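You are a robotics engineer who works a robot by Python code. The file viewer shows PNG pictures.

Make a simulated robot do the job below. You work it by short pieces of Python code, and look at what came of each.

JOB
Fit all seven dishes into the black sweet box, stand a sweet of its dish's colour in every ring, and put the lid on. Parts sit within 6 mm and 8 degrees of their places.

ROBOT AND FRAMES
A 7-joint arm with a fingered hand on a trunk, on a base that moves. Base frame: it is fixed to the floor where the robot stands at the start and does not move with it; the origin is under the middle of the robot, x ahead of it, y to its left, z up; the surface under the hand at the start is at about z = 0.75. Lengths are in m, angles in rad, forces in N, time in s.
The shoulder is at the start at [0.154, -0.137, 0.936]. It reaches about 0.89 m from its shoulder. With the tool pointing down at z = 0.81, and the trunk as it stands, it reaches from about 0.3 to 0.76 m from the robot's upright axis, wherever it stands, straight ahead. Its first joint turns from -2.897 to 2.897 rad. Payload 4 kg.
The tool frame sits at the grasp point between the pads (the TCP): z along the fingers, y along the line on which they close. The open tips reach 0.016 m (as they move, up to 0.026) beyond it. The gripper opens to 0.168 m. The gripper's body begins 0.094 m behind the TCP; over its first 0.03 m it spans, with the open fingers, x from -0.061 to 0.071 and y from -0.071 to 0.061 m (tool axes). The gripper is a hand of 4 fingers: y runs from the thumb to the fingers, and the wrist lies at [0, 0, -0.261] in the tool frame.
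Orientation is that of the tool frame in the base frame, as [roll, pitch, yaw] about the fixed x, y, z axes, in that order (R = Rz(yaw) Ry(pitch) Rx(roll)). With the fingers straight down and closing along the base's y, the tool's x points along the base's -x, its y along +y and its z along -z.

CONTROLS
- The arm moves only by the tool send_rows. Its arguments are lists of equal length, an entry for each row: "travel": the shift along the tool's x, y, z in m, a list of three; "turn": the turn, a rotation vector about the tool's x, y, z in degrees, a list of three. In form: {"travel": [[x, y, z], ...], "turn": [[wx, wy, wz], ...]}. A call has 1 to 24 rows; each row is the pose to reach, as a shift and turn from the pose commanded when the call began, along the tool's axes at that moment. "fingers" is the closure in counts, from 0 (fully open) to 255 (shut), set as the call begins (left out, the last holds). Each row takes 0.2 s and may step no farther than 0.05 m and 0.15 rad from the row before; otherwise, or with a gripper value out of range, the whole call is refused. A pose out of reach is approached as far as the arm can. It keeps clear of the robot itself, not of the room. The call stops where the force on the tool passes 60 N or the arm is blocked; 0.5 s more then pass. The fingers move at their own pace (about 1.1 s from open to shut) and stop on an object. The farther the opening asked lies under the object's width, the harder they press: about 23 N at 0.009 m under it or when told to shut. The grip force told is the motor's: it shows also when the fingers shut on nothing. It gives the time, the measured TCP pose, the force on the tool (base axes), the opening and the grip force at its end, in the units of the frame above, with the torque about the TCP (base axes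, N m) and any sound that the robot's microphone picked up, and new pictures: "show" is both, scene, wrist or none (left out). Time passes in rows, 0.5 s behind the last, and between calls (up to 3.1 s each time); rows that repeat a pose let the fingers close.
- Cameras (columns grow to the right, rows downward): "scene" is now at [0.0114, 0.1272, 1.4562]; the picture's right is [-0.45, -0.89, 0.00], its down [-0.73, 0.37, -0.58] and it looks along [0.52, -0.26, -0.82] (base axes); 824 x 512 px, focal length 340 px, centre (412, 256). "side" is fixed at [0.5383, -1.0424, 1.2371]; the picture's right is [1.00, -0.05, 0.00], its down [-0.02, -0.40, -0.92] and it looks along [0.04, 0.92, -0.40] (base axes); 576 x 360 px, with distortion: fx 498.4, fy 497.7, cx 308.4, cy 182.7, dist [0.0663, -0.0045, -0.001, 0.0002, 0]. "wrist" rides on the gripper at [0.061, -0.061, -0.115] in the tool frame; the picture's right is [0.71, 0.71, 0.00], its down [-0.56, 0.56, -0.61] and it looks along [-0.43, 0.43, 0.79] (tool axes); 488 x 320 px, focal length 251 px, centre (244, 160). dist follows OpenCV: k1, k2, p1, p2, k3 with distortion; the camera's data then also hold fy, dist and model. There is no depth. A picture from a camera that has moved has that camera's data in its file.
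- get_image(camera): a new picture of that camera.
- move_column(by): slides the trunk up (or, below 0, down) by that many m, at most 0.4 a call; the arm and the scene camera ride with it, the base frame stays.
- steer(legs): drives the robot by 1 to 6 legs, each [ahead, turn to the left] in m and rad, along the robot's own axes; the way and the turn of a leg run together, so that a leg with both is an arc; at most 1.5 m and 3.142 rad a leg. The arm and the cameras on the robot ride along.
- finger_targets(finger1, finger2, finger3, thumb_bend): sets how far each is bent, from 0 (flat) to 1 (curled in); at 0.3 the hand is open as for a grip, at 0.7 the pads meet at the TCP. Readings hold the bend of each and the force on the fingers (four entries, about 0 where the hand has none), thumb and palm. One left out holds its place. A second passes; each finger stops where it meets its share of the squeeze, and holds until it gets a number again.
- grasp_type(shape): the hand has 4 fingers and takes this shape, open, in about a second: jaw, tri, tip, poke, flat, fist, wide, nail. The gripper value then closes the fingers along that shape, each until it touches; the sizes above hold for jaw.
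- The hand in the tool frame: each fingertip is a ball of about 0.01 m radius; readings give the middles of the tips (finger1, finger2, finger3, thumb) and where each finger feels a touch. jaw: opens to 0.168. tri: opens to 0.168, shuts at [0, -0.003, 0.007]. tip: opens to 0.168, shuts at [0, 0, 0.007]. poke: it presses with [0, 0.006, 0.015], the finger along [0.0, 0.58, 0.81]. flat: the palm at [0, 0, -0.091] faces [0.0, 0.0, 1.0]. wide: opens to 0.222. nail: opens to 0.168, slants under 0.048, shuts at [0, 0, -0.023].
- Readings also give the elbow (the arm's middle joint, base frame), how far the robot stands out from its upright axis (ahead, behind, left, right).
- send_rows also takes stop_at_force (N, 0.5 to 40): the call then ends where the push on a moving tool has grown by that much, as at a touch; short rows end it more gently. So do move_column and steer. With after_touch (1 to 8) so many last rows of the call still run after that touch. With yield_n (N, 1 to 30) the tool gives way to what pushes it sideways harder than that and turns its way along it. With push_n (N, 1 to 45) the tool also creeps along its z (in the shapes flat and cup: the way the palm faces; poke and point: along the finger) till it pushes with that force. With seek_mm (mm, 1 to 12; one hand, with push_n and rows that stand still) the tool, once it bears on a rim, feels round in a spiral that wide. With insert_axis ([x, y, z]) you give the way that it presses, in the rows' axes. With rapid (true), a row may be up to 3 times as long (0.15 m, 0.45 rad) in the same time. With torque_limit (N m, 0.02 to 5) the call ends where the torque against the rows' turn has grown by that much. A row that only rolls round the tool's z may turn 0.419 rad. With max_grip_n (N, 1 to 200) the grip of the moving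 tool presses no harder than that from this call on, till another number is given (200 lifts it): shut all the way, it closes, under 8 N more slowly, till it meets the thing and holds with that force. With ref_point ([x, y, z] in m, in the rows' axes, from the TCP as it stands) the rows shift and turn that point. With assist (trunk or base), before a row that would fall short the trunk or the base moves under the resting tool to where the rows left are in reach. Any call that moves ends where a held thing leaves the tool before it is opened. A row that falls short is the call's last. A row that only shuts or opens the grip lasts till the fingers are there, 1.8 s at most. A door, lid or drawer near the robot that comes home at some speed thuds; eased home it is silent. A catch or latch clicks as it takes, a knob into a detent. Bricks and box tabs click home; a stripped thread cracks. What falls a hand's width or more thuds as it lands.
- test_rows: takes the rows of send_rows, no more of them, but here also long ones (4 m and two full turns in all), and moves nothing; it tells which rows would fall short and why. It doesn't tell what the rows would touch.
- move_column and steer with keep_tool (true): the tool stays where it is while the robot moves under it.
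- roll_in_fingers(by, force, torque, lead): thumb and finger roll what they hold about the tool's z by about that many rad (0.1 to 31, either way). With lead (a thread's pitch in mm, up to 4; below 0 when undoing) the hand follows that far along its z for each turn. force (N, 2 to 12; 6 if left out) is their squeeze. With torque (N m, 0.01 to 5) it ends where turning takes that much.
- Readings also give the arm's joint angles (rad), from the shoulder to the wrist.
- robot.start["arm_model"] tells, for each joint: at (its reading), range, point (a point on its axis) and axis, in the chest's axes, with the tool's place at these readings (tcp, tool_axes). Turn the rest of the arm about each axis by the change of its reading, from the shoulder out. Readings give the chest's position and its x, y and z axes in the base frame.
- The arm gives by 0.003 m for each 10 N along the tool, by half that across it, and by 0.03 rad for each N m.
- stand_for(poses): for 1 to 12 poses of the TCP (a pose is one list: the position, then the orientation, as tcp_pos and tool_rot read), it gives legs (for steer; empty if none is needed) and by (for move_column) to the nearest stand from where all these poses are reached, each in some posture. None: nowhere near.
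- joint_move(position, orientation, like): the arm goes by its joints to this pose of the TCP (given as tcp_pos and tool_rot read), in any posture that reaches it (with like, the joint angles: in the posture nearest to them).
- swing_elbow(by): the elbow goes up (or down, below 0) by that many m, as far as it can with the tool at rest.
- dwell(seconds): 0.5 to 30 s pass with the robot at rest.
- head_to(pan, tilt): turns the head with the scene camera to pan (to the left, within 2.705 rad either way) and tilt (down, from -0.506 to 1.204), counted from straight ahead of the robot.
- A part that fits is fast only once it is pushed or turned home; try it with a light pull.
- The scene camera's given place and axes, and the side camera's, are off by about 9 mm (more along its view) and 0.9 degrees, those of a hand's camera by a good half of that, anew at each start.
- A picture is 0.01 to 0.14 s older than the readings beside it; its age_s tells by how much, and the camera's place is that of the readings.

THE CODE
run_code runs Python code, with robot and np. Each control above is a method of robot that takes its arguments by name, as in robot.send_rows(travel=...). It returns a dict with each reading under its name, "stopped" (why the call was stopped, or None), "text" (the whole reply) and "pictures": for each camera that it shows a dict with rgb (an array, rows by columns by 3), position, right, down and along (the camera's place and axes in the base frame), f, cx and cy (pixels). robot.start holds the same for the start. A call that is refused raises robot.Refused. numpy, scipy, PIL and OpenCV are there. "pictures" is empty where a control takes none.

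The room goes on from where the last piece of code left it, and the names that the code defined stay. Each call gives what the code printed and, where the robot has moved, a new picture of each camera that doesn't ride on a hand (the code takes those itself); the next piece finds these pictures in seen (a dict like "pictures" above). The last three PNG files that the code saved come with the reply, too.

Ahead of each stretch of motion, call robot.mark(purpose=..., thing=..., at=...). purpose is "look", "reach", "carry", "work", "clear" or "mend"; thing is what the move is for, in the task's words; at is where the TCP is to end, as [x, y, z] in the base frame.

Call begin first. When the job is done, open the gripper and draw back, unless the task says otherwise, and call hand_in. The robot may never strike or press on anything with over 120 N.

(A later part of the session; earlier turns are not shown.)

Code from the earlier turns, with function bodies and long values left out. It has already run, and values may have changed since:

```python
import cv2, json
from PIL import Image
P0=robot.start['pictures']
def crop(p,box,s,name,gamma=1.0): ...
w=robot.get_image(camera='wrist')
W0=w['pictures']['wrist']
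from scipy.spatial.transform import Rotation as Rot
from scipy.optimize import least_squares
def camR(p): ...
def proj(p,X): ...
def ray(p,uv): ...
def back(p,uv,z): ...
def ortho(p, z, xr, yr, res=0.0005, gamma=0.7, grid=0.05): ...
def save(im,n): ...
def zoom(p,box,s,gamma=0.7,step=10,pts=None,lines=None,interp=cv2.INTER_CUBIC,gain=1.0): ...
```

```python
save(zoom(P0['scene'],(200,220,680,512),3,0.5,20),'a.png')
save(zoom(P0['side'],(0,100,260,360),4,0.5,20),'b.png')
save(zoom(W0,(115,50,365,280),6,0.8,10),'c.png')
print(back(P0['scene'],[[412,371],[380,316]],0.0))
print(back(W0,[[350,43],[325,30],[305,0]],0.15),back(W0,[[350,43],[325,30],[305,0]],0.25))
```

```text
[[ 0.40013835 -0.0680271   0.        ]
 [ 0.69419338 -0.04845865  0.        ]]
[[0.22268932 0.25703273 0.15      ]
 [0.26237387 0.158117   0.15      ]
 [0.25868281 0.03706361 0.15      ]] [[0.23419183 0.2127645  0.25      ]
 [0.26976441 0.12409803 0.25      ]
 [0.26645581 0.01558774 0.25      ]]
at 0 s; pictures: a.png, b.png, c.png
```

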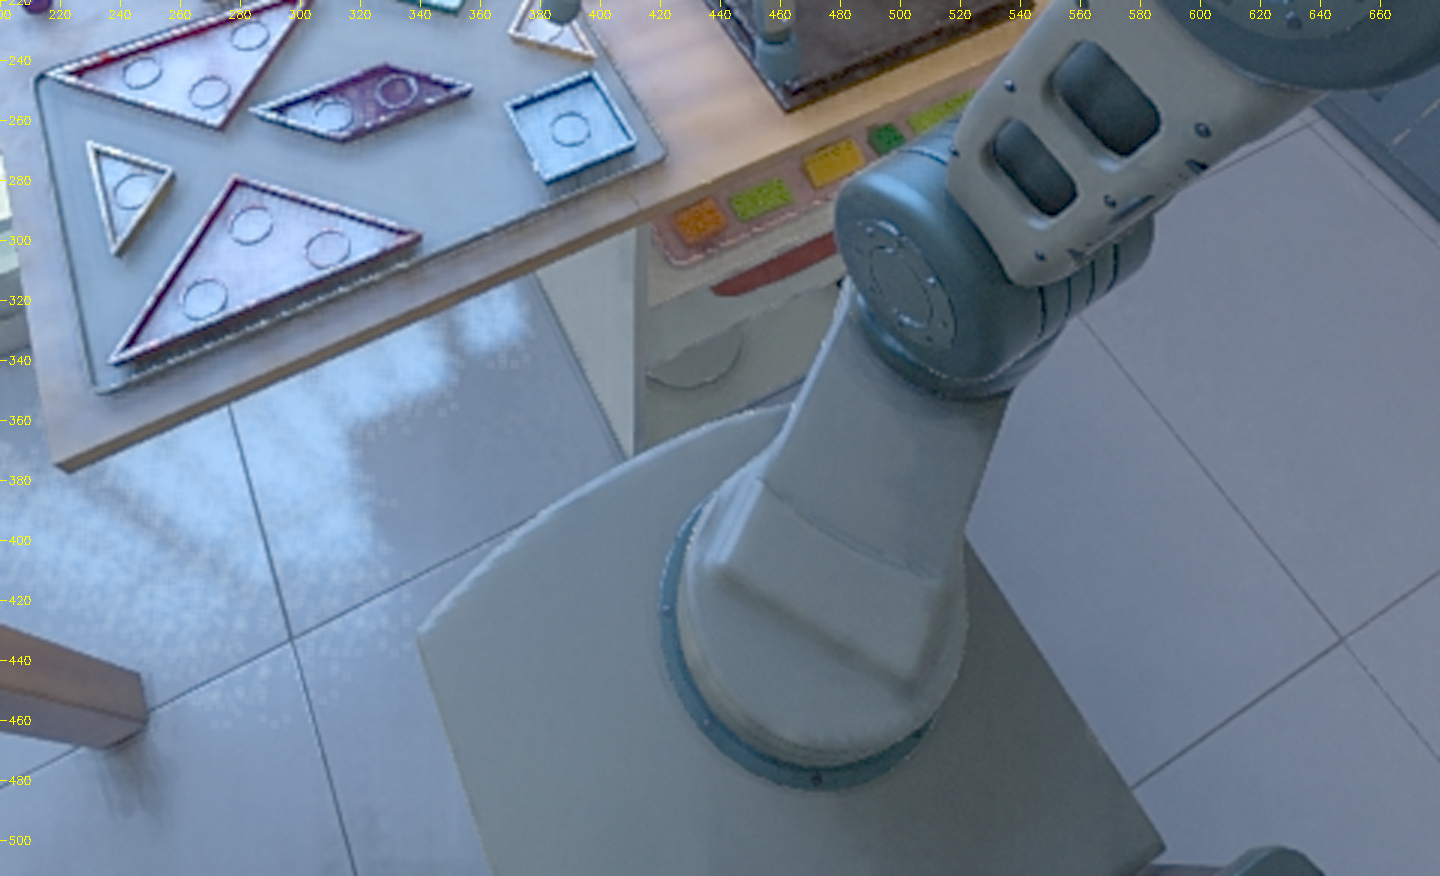

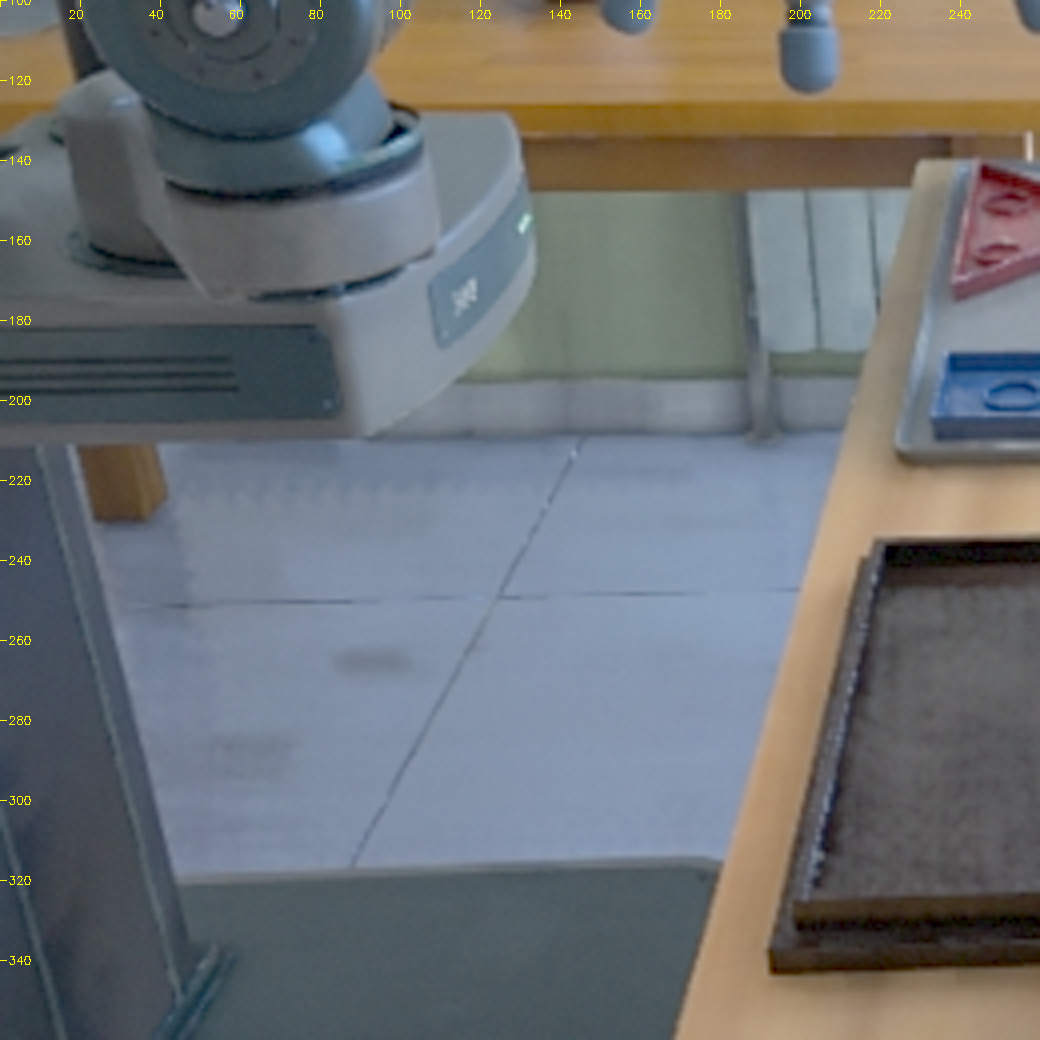

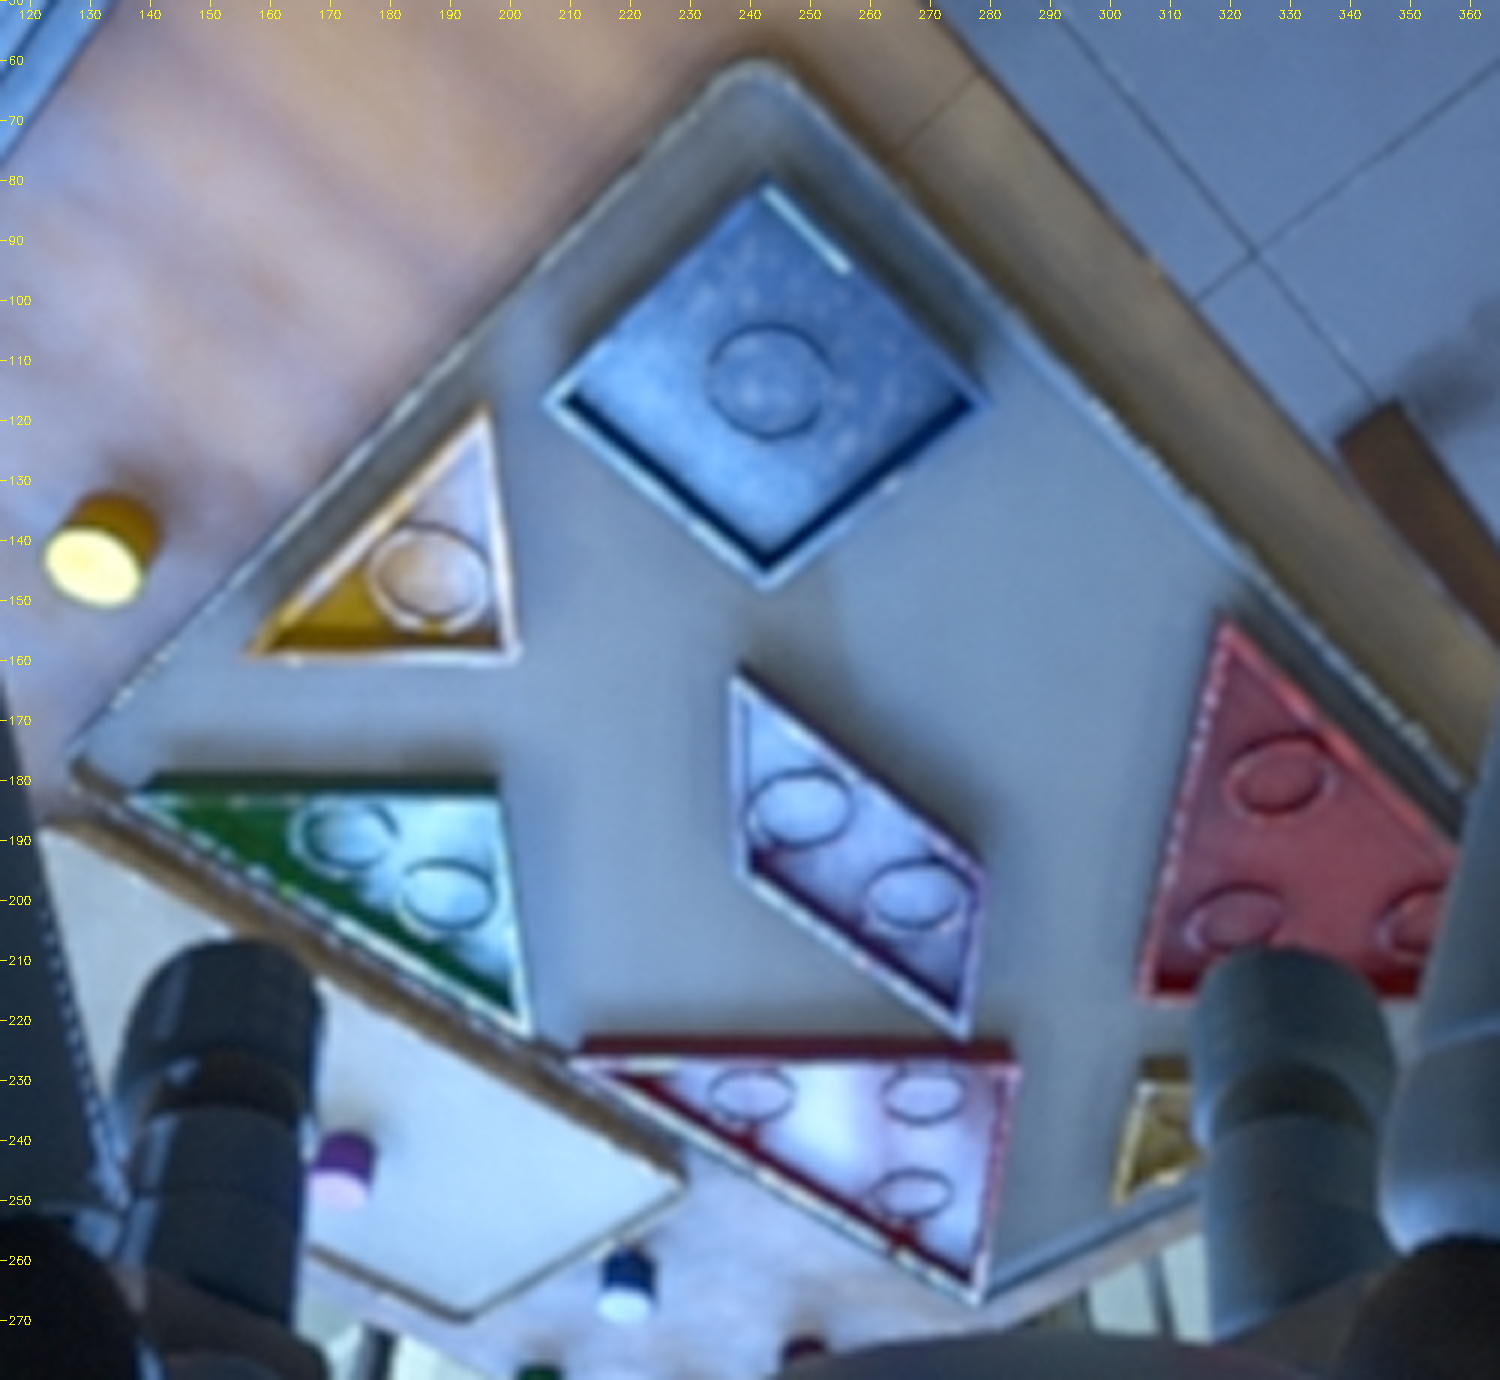

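```python
save(zoom(P0['scene'],(195,140,420,250),7,0.8,10),'a.png')
save(zoom(P0['scene'],(205,225,425,355),7,0.8,10),'b.png')
save(zoom(P0['side'],(355,125,576,360),5,0.7,10),'c.png')
print(back(P0['scene'],[[240,468],[250,455]],0.0), back(P0['scene'],[[140,354],[146,510]],0.75))
```

```text
[[0.36926585 0.64883873 0.        ]
 [0.39464815 0.60797853 0.        ]] [[0.49010024 0.53092802 0.75      ]
 [0.19429864 0.53122396 0.75      ]]
at 0 s; pictures: a.png, b.png, c.png
```

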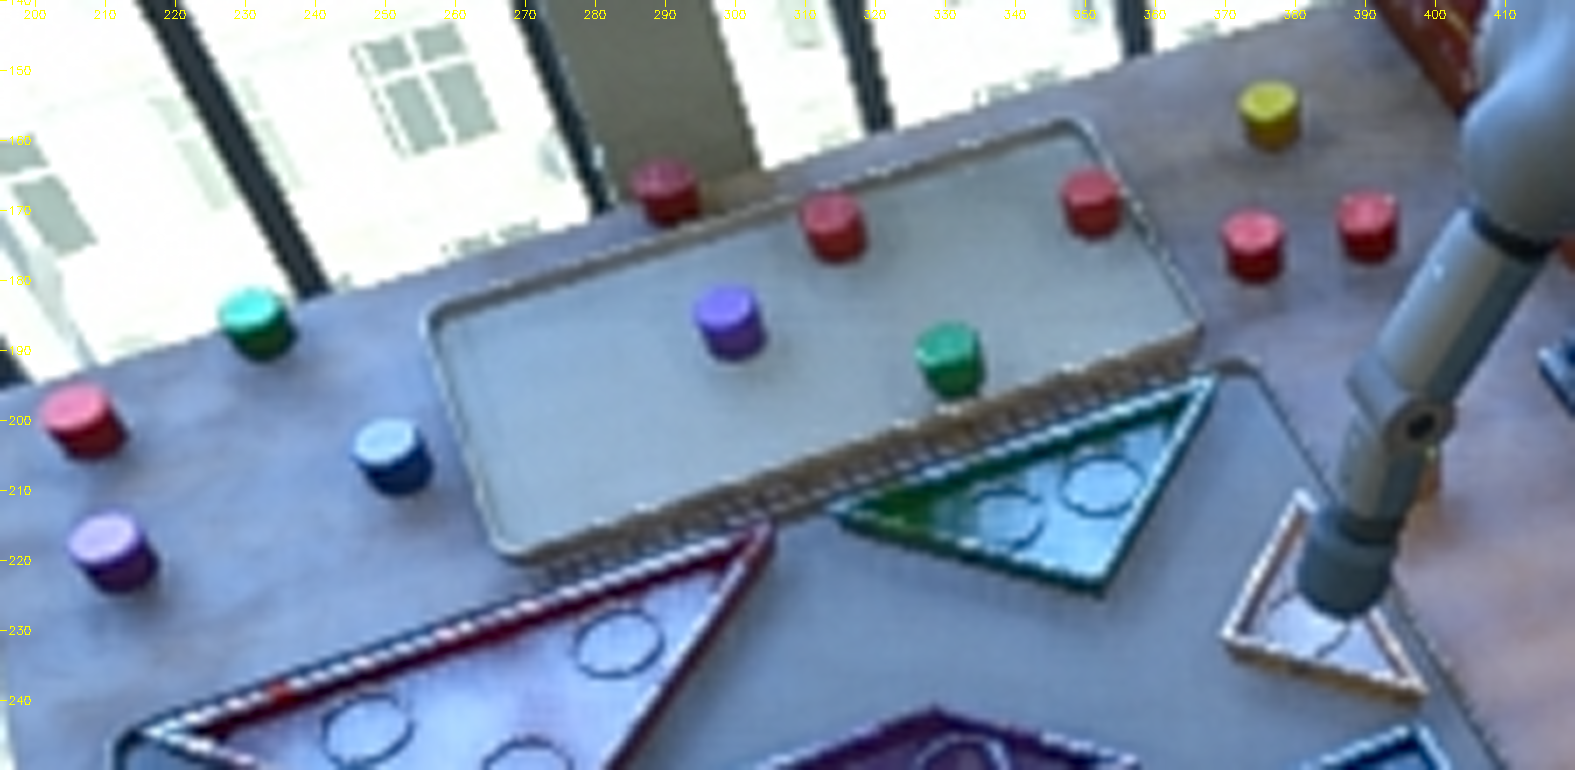

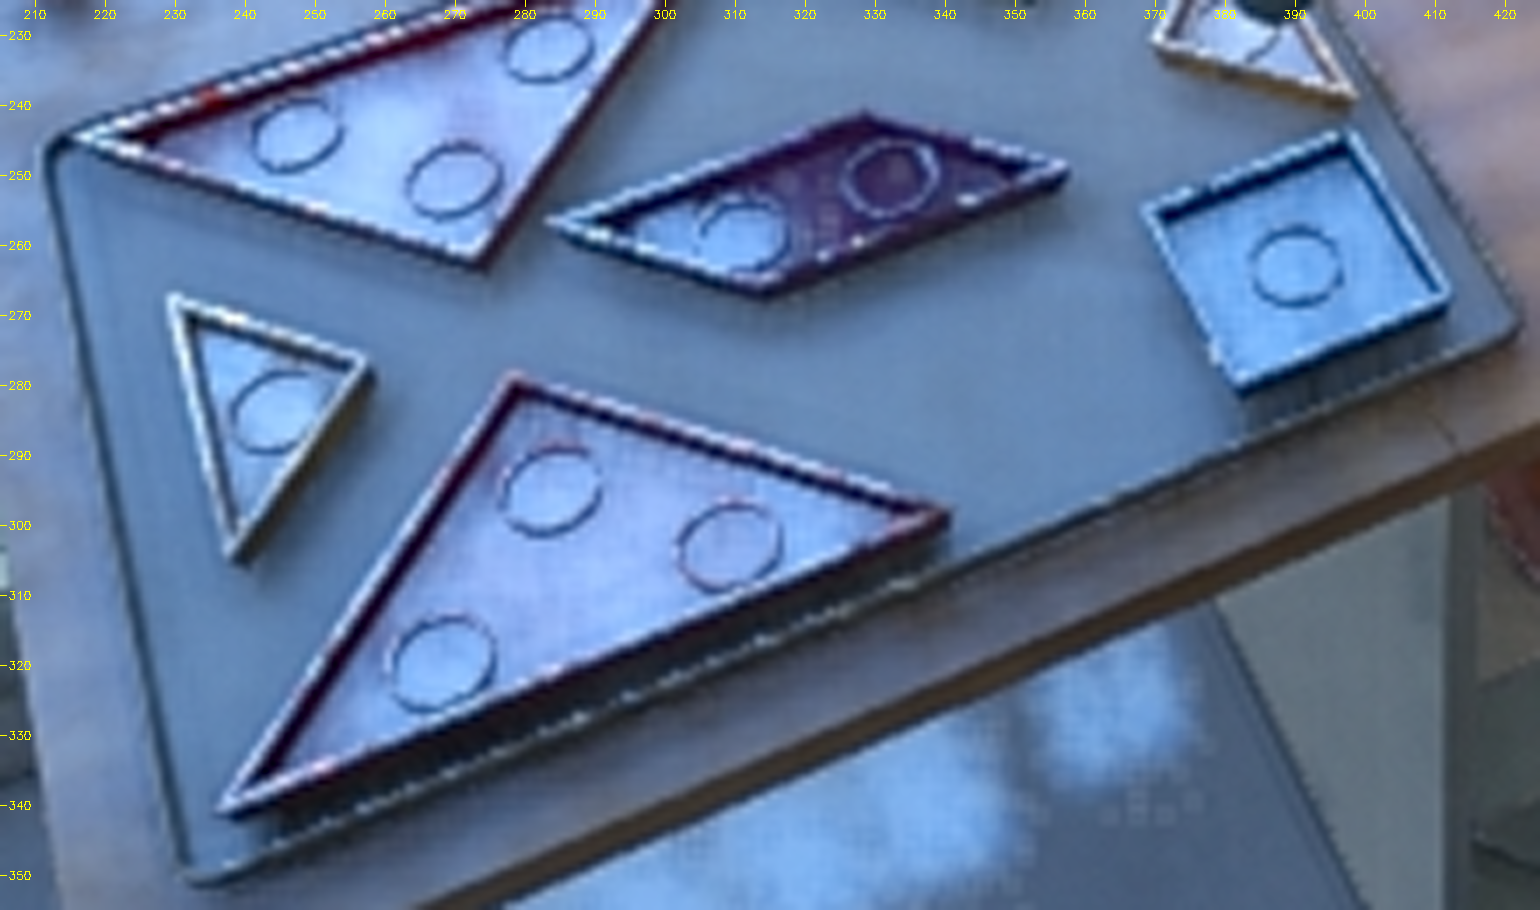

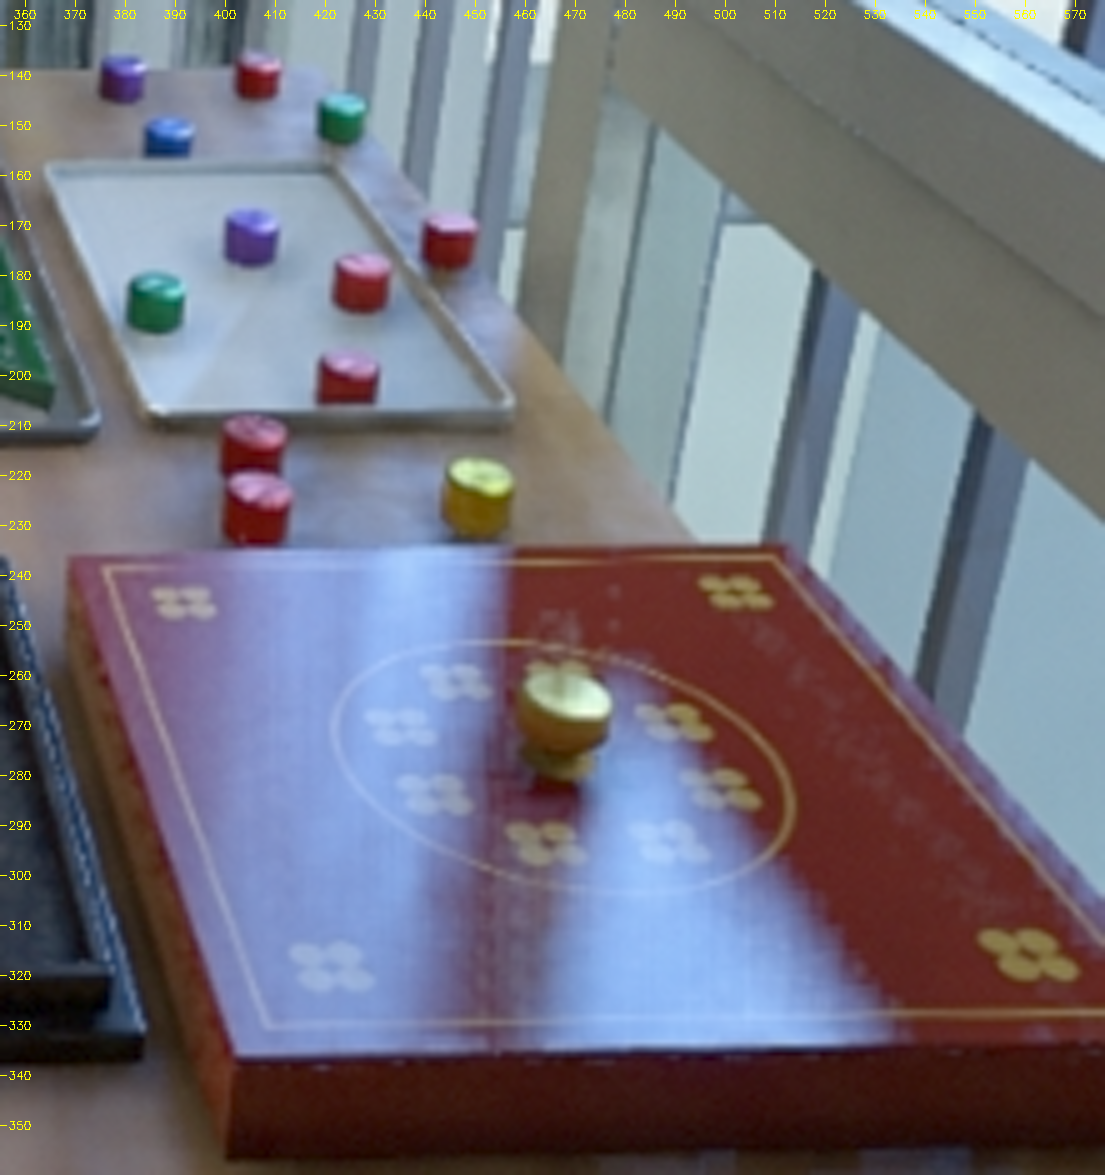

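```python
save(zoom(P0['scene'],(380,110,560,265),8,0.5,10),'a.png')
```

```text
at 0 s; pictures: a.png
```

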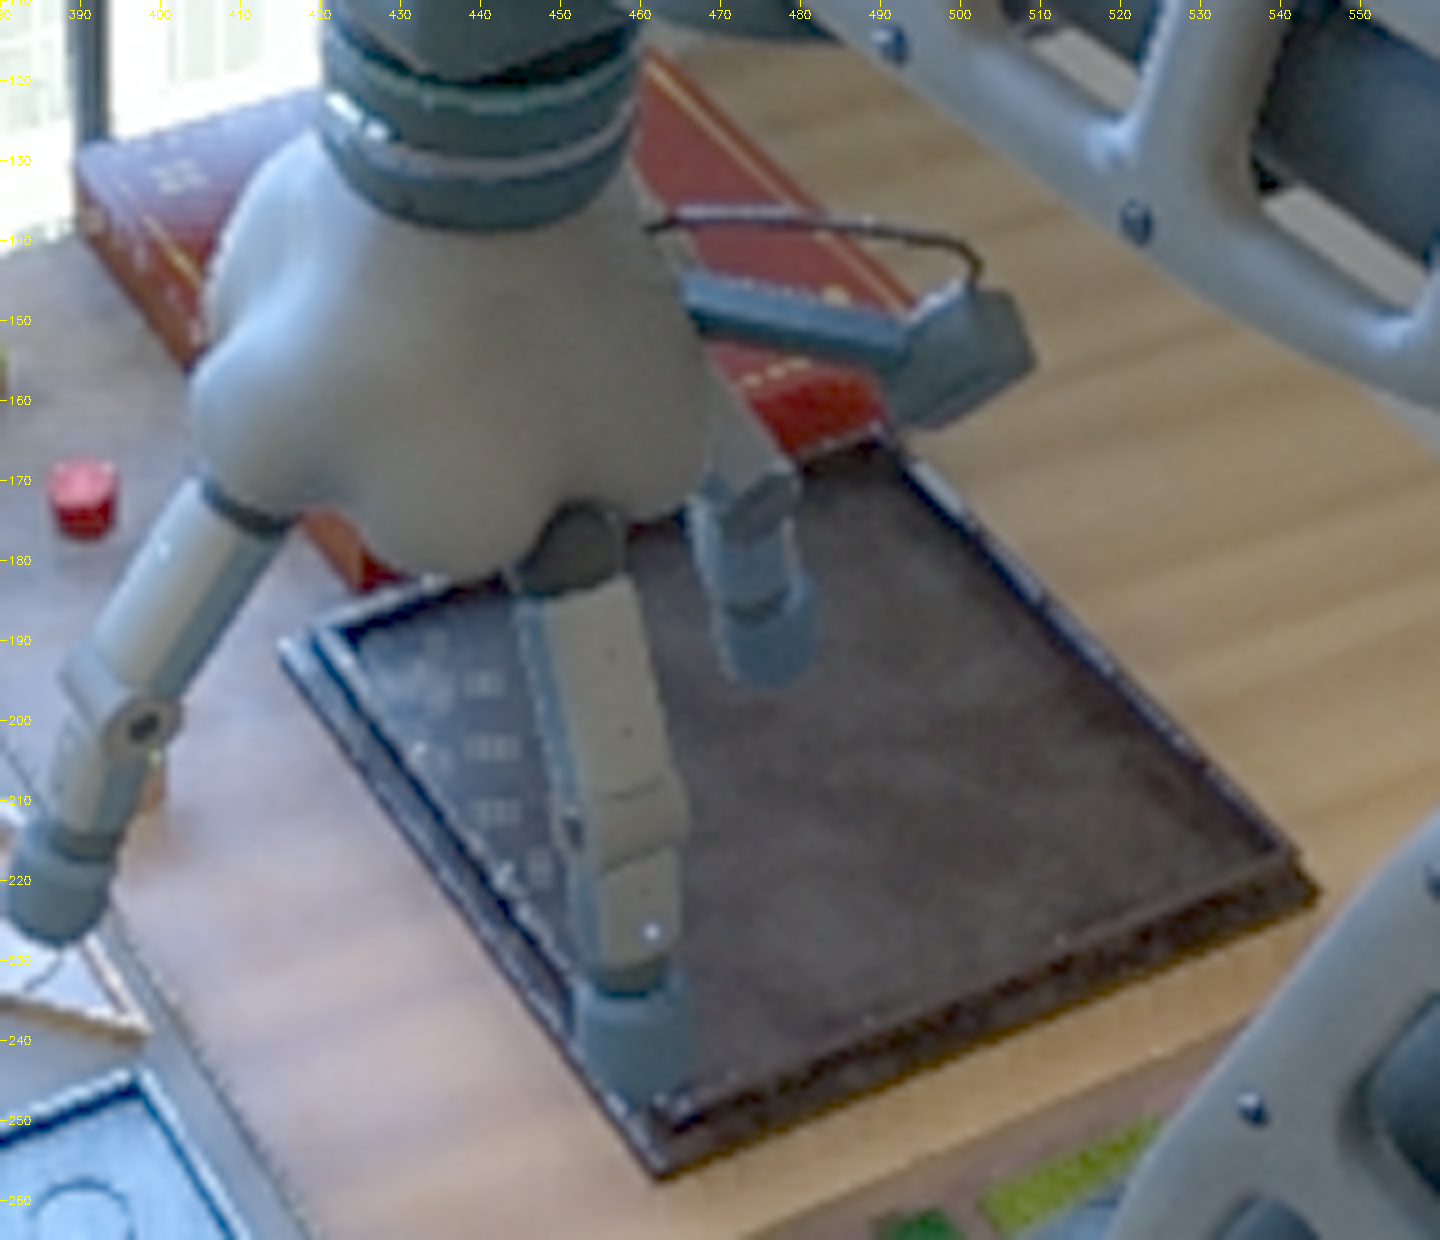

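```python
def Z(o,s,d): return {k:(o[0]+v[0]/s,o[1]+v[1]/s) for k,v in d.items()}
# dish corners: B0(xmin,ymin) B1(xmax,ymin) B2(xmax,ymax) B3(xmin,ymax)
obs={'side':{},'scene':{},'wrist':{}}
obs['side'].update(Z((215,130),9,dict(B0=(158,662),B1=(514,663),B2=(516,518),B3=(190,518),Y1a=(566,668),Y1b=(1062,662),Y1c=(806,566),Gc=(984,517),Gb=(1260,385),Ga=(1362,648),
 P0=(636,497),P3=(628,322),P2=(820,246),P1=(848,402),R1a=(205,374),R1b=(256,86),R1c=(635,212),R2c=(806,210),R2b=(1160,82),R2a=(1260,355),Y2a=(535,102),Y2b=(903,100),Y2c=(722,168),sY1=(1080,757))))
obs['side'].update(Z((355,125),5,dict(sP2=(123,66),sR6=(258,62),sG2=(342,104),sB=(169,128),sP1=(252,221),sR5=(450,224),sR4=(363,266),sG1=(157,284),sR3=(349,364),sR2=(254,430),sR1=(258,486),sY2=(479,473),
  L0=(68,556),L1=(786,543),L3=(232,1058),L3b=(228,1160),knob=(565,692))))
obs['side'].update(Z((185,220),7,dict(X3=(236,102),X2=(1177,85),X1=(1347,700),X0=(93,739),F0=(50,822),F1=(1396,778),F0b=(53,866),F1b=(1391,820),F3=(211,134),F2=(1198,114))))
obs['side'].update(Z((130,0),7,dict(t1=(191,712),t3=(913,710),t4=(506,812),t2=(598,630))))
obs['scene'].update(Z((195,140),7,dict(sR6=(78,408),sP2=(107,538),sG2=(252,308),sB=(387,441),sP1=(727,307),sR5=(663,180),sR4=(831,212),sG1=(948,345),sR3=(1091,190),sR2=(1253,231),sR1=(1368,212),sY2=(1270,102),
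  R2a=(778,518),Gb=(822,510),Ga=(1222,371),Gc=(1100,586),Y1b=(1301,489),Y1c=(1221,636),Y1a=(1429,692))))
obs['scene'].update(Z((205,225),7,dict(R2b=(62,136),R2c=(483,262),P2=(540,219),P1=(866,110),P0=(1075,166),P3=(762,291),B3=(1140,208),B2=(1350,128),B1=(1451,299),B0=(1238,386),
  Y2b=(166,293),Y2c=(373,361),Y2a=(229,562),R1c=(511,369),R1a=(956,510),R1b=(214,811))))
o=obs['scene']; o['B0'],o['B1'],o['B2'],o['B3']=o['B1'],o['B2'],o['B3'],o['B0']
obs['scene'].update(Z((380,110),8,dict(X2=(308,628),X1=(880,428),X0=(1297,848),X3=(668,1122),F2=(276,642),F0b=(1320,898),F3b=(660,1180),L1=(76,152),t2=(55,895),t1=(636,1040),t4=(767,636))))
obs['wrist'].update(Z((115,50),6,dict(B0=(765,178),B1=(541,404),B3=(992,402),B2=(765,593),Y1a=(489,398),Y1b=(240,658),Y1c=(521,662),Ga=(122,794),Gc=(506,794),Gb=(536,1040),P0=(728,668),P1=(733,875),P2=(971,1046),P3=(988,872),
  R1a=(1221,612),R1c=(1135,1000),R2a=(560,1060),R2c=(1022,1066),R2b=(985,1308),Y2b=(1112,1210),sY1=(94,567),sP1=(341,1190),sB=(627,1302))))
names=sorted({k for c in obs for k in obs[c]})
cams0={'side':P0['side'],'scene':P0['scene'],'wrist':W0}
def corr(p,d):
    # d: shift (camera axes) and rotation vector (camera axes)
    R=camR(p); q=dict(p)
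    q['position']=np.array(p['position'])+R.T@d[:3]
    Rn=(R.T@Rot.from_rotvec(d[3:]).as_matrix()).T
    q['right'],q['down'],q['along']=Rn
    return q
def Rtool(r): return Rot.from_euler('xyz',r['tool_rot']).as_matrix()
s0=robot.start; tips=np.array(s0['tcp_pos'])+np.array(s0['fingertips'])@np.diag([-1,1,-1])
grp=lambda n: 'dish' if n[0] in 'BYGPR' else ('s_tray' if n in('sP1','sR4','sG1','sR3') else 's') if n[0]=='s' else 'X' if n[0]=='X' else 'tab' if n.endswith('b') else 'F' if n[0]=='F' else 'L' if n[0]=='L' else n
zs=dict(dish=.766,s=.77,s_tray=.772,X=.773,tab=.75,F=.76,L=.775,knob=.80)
zk=list(zs); pn=[n for n in names if n[0]!='t']
def init(n):
    for c in ['scene','wrist','side']:
        if n in obs[c]: return back(cams0[c],obs[c][n],zs[grp(n)])[0,:2]
x0=np.r_[np.zeros(18),[zs[k] for k in zk],np.concatenate([init(n) for n in pn])]
def unpack(x):
    D={c:x[6*i:6*i+6] for i,c in enumerate(cams0)}; z=dict(zip(zk,x[18:18+len(zk)])); xy=x[18+len(zk):].reshape(-1,2)
    P={n:np.r_[xy[i],z[grp(n)]] for i,n in enumerate(pn)}
    for i in range(4): P['t%d'%(i+1)]=tips[i]
    return D,z,P
def res(x):
    D,z,P=unpack(x); r=[]
    for c in obs:
        q=corr(cams0[c],D[c]); ks=list(obs[c])
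        e=(proj(q,[P[k] for k in ks])-np.array([obs[c][k] for k in ks]))/np.array([[1.2 if k[0]=='t' else .5] for k in ks])
        r.append(e.ravel()); sc=.6 if c=='wrist' else 1
        r.append(D[c]/(np.array([.005,.005,.007,.009,.009,.009])*sc))
    r.append([(z['tab']-.75)/.005,(P['knob'][0]-(P['L1'][0]+P['L3'][0])/2)/.001,(P['knob'][1]-(P['L1'][1]+P['L3'][1])/2)/.001])
    for a in ['L3','F0','F1']: r.append((P[a][:2]-P[a+'b'][:2])/.0005)
    return np.concatenate(r)
sol=least_squares(res,x0,loss='soft_l1')
D,z,PT=unpack(sol.x); np.set_printoptions(precision=4,suppress=True,linewidth=160)
print(np.sqrt(np.mean(sol.fun**2)),D,z)
for n in pn: print(n,PT[n])
dd=lambda a,b: round(np.linalg.norm(PT[a]-PT[b]),4)
print('B',dd('B0','B1'),dd('B1','B2'),dd('B2','B3'),dd('B3','B0'),'R',dd('R1a','R1b'),dd('R2a','R2b'),dd('R1a','R1c'),'G',dd('Ga','Gb'),dd('Ga','Gc'),'Y',dd('Y1a','Y1b'),dd('Y2a','Y2b'),'X',dd('X0','X1'),dd('X1','X2'),dd('X2','X3'),dd('X3','X0'),'F',dd('F0','F1'),'L',dd('L0','L1'),dd('L0','L3'))
```

```text
3.75383564638242 {'side': array([-0.0057,  0.0031,  0.0108, -0.0015,  0.0043, -0.0048]), 'scene': array([-0.0012, -0.0003,  0.0004,  0.0061,  0.002 , -0.0058]), 'wrist': array([ 0.0004, -0.    , -0.    ,  0.0083,  0.0002, -0.0065])} {'dish': np.float64(0.7653116037075911), 's': np.float64(0.7666121576680143), 's_tray': np.float64(0.7701791083978583), 'X': np.float64(0.7696119903660347), 'tab': np.float64(0.7488844481659073), 'F': np.float64(0.7587705865127226), 'L': np.float64(0.7817774363506472), 'knob': np.float64(0.801223035346146)}
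B0 [ 0.4242 -0.0819  0.7653]
B1 [ 0.5074 -0.0812  0.7653]
B2 [0.5075 0.0016 0.7653]
B3 [0.424  0.0005 0.7653]
F0 [ 0.4048 -0.4823  0.7588]
F0b [ 0.4048 -0.4824  0.7489]
F1 [ 0.67   -0.4814  0.7588]
F1b [ 0.6699 -0.4815  0.7489]
F2 [ 0.6684 -0.2122  0.7588]
F3 [ 0.4035 -0.2159  0.7588]
F3b [ 0.4041 -0.2152  0.7489]
Ga [ 0.7078 -0.0849  0.7653]
Gb [0.707  0.0842 0.7653]
Gc [0.6222 0.     0.7653]
L0 [ 0.6836 -0.2566  0.7818]
L1 [ 0.9447 -0.2553  0.7818]
L3 [ 0.6844 -0.5196  0.7818]
L3b [ 0.6846 -0.5199  0.7489]
P0 [0.5358 0.0143 0.7653]
P1 [0.5946 0.0749 0.7653]
P2 [0.5951 0.1957 0.7653]
P3 [0.5348 0.133  0.7653]
R1a [0.4205 0.0998 0.7653]
R1b [0.421  0.3375 0.7653]
R1c [0.5388 0.2194 0.7653]
R2a [0.7098 0.1001 0.7653]
R2b [0.7098 0.3418 0.7653]
R2c [0.5891 0.2184 0.7653]
X0 [ 0.4125 -0.4711  0.7696]
X1 [ 0.6618 -0.4702  0.7696]
X2 [ 0.6609 -0.2195  0.7696]
X3 [ 0.411  -0.2189  0.7696]
Y1a [ 0.5179 -0.0904  0.7653]
Y1b [ 0.6352 -0.089   0.7653]
Y1c [ 0.5776 -0.0308  0.7653]
Y2a [0.507  0.3187 0.7653]
Y2b [0.624  0.3195 0.7653]
Y2c [0.5644 0.2607 0.7653]
knob [ 0.8214 -0.387   0.7489]
sB [0.8182 0.2291 0.7666]
sG1 [0.7689 0.0112 0.7702]
sG2 [0.9222 0.265  0.7666]
sP1 [0.8305 0.0871 0.7702]
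sP2 [0.813  0.3369 0.7666]
sR1 [ 0.7716 -0.1796  0.7666]
sR2 [ 0.7816 -0.1303  0.7666]
sR3 [ 0.8346 -0.0763  0.7702]
sR4 [0.8697 0.0299 0.7702]
sR5 [0.9288 0.089  0.7666]
sR6 [0.8922 0.338  0.7666]
sY1 [ 0.6354 -0.1362  0.7666]
sY2 [ 0.8611 -0.1714  0.7666]
B 0.0832 0.0829 0.0835 0.0825 R 0.2377 0.2418 0.1683 G 0.1691 0.1206 Y 0.1173 0.117 X 0.2493 0.2507 0.2499 0.2522 F 0.2652 L 0.2612 0.263
at 0 s; pictures: none, as the robot has not moved
```

```python
grp=lambda n: 'knob' if n=='knob' else 'dish' if n[0] in 'BYGPR' else ('s_tray' if n in('sP1','sR4','sG1','sR3') else 's') if n[0]=='s' else 'X' if n[0]=='X' else 'tab' if n.endswith('b') else 'F' if n[0]=='F' else 'L' if n[0]=='L' else n
sol=least_squares(res,x0,loss='soft_l1')
D,z,PT=unpack(sol.x)
print(np.sqrt(np.mean(sol.fun**2)),D,{k:round(v,4) for k,v in z.items()})
for c in obs:
    q=corr(cams0[c],D[c])
    print(c,{k:np.round(proj(q,PT[k])[0]-obs[c][k],1).tolist() for k in obs[c] if np.abs(proj(q,PT[k])[0]-obs[c][k]).max()>0.8})
print({n:np.round(PT[n][:2],4).tolist() for n in pn})
print('B',dd('B0','B1'),dd('B1','B2'),dd('B2','B3'),dd('B3','B0'),'R',dd('R1a','R1b'),dd('R2a','R2b'),dd('R1a','R1c'),'G',dd('Ga','Gb'),dd('Ga','Gc'),'Y',dd('Y1a','Y1b'),dd('Y2a','Y2b'),'X',dd('X0','X1'),dd('X1','X2'),dd('X2','X3'),dd('X3','X0'),'F',dd('F0','F1'),'L',dd('L0','L1'),dd('L0','L3'))
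SC=corr(P0['scene'],D['scene']); SD=corr(P0['side'],D['side']); WC=corr(W0,D['wrist'])
save(ortho(WC,z['dish']-0.009,(0.40,0.73),(-0.12,0.36),0.00033,0.8),'a.png')
save(ortho(SC,z['dish']-0.009,(0.40,0.73),(-0.12,0.36),0.00033,0.8),'b.png')
save(zoom(P0['scene'],(160,0,500,220),4,0.8,20),'c.png')
```

```text
0.6321900970359364 {'side': array([-0.0055,  0.0027,  0.0099, -0.0019,  0.0044, -0.0057]), 'scene': array([-0.0009,  0.0003,  0.0008,  0.007 ,  0.0016, -0.0055]), 'wrist': array([ 0.0003,  0.    , -0.0001,  0.0082, -0.0004, -0.0069])} {'dish': np.float64(0.7653), 's': np.float64(0.7669), 's_tray': np.float64(0.7704), 'X': np.float64(0.7696), 'tab': np.float64(0.7482), 'F': np.float64(0.7584), 'L': np.float64(0.7822), 'knob': np.float64(0.8067)}
side {'Y1a': [-0.7, 0.9], 'Gc': [-1.1, -0.6], 'P2': [1.1, -0.7], 'R1b': [0.9, 0.3], 't1': [1.0, 0.2], 't3': [-0.8, -0.0]}
scene {'P2': [-0.0, 0.9], 'R1a': [0.9, -0.3], 'X0': [0.3, 0.9], 't2': [1.2, -0.1]}
wrist {'Y1a': [-0.2, 1.2], 'P2': [-0.1, -1.0], 'R2c': [0.1, -0.8]}
{'B0': [0.4245, -0.0821], 'B1': [0.5077, -0.0814], 'B2': [0.5078, 0.0015], 'B3': [0.4243, 0.0004], 'F0': [0.405, -0.4822], 'F0b': [0.405, -0.4823], 'F1': [0.6708, -0.4809], 'F1b': [0.6708, -0.481], 'F2': [0.669, -0.2124], 'F3': [0.4037, -0.2156], 'F3b': [0.4047, -0.2156], 'Ga': [0.7083, -0.0851], 'Gb': [0.7074, 0.0841], 'Gc': [0.6226, -0.0001], 'L0': [0.684, -0.2572], 'L1': [0.9449, -0.2561], 'L3': [0.6849, -0.5199], 'L3b': [0.6852, -0.52], 'P0': [0.5362, 0.0142], 'P1': [0.595, 0.0747], 'P2': [0.5954, 0.1956], 'P3': [0.5351, 0.1329], 'R1a': [0.4207, 0.0995], 'R1b': [0.4213, 0.3373], 'R1c': [0.5392, 0.2193], 'R2a': [0.7103, 0.1], 'R2b': [0.7102, 0.3418], 'R2c': [0.5895, 0.2183], 'X0': [0.4128, -0.4714], 'X1': [0.6624, -0.4702], 'X2': [0.6614, -0.2195], 'X3': [0.4112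, -0.219], 'Y1a': [0.5183, -0.0905], 'Y1b': [0.6357, -0.0891], 'Y1c': [0.578, -0.031], 'Y2a': [0.5073, 0.3185], 'Y2b': [0.6243, 0.3194], 'Y2c': [0.5647, 0.2605], 'knob': [0.8151, -0.3881], 'sB': [0.8186, 0.229], 'sG1': [0.7693, 0.011], 'sG2': [0.9227, 0.2649], 'sP1': [0.831, 0.0869], 'sP2': [0.8134, 0.3368], 'sR1': [0.7721, -0.1798], 'sR2': [0.7821, -0.1305], 'sR3': [0.8352, -0.0764], 'sR4': [0.8703, 0.0298], 'sR5': [0.9294, 0.0889], 'sR6': [0.8927, 0.3379], 'sY1': [0.6357, -0.1364], 'sY2': [0.8617, -0.1715]}
B 0.0833 0.0829 0.0836 0.0825 R 0.2377 0.2418 0.1684 G 0.1692 0.1207 Y 0.1174 0.117 X 0.2496 0.2507 0.2501 0.2524 F 0.2658 L 0.2609 0.2627
at 0 s; pictures: a.png, b.png, c.png
```

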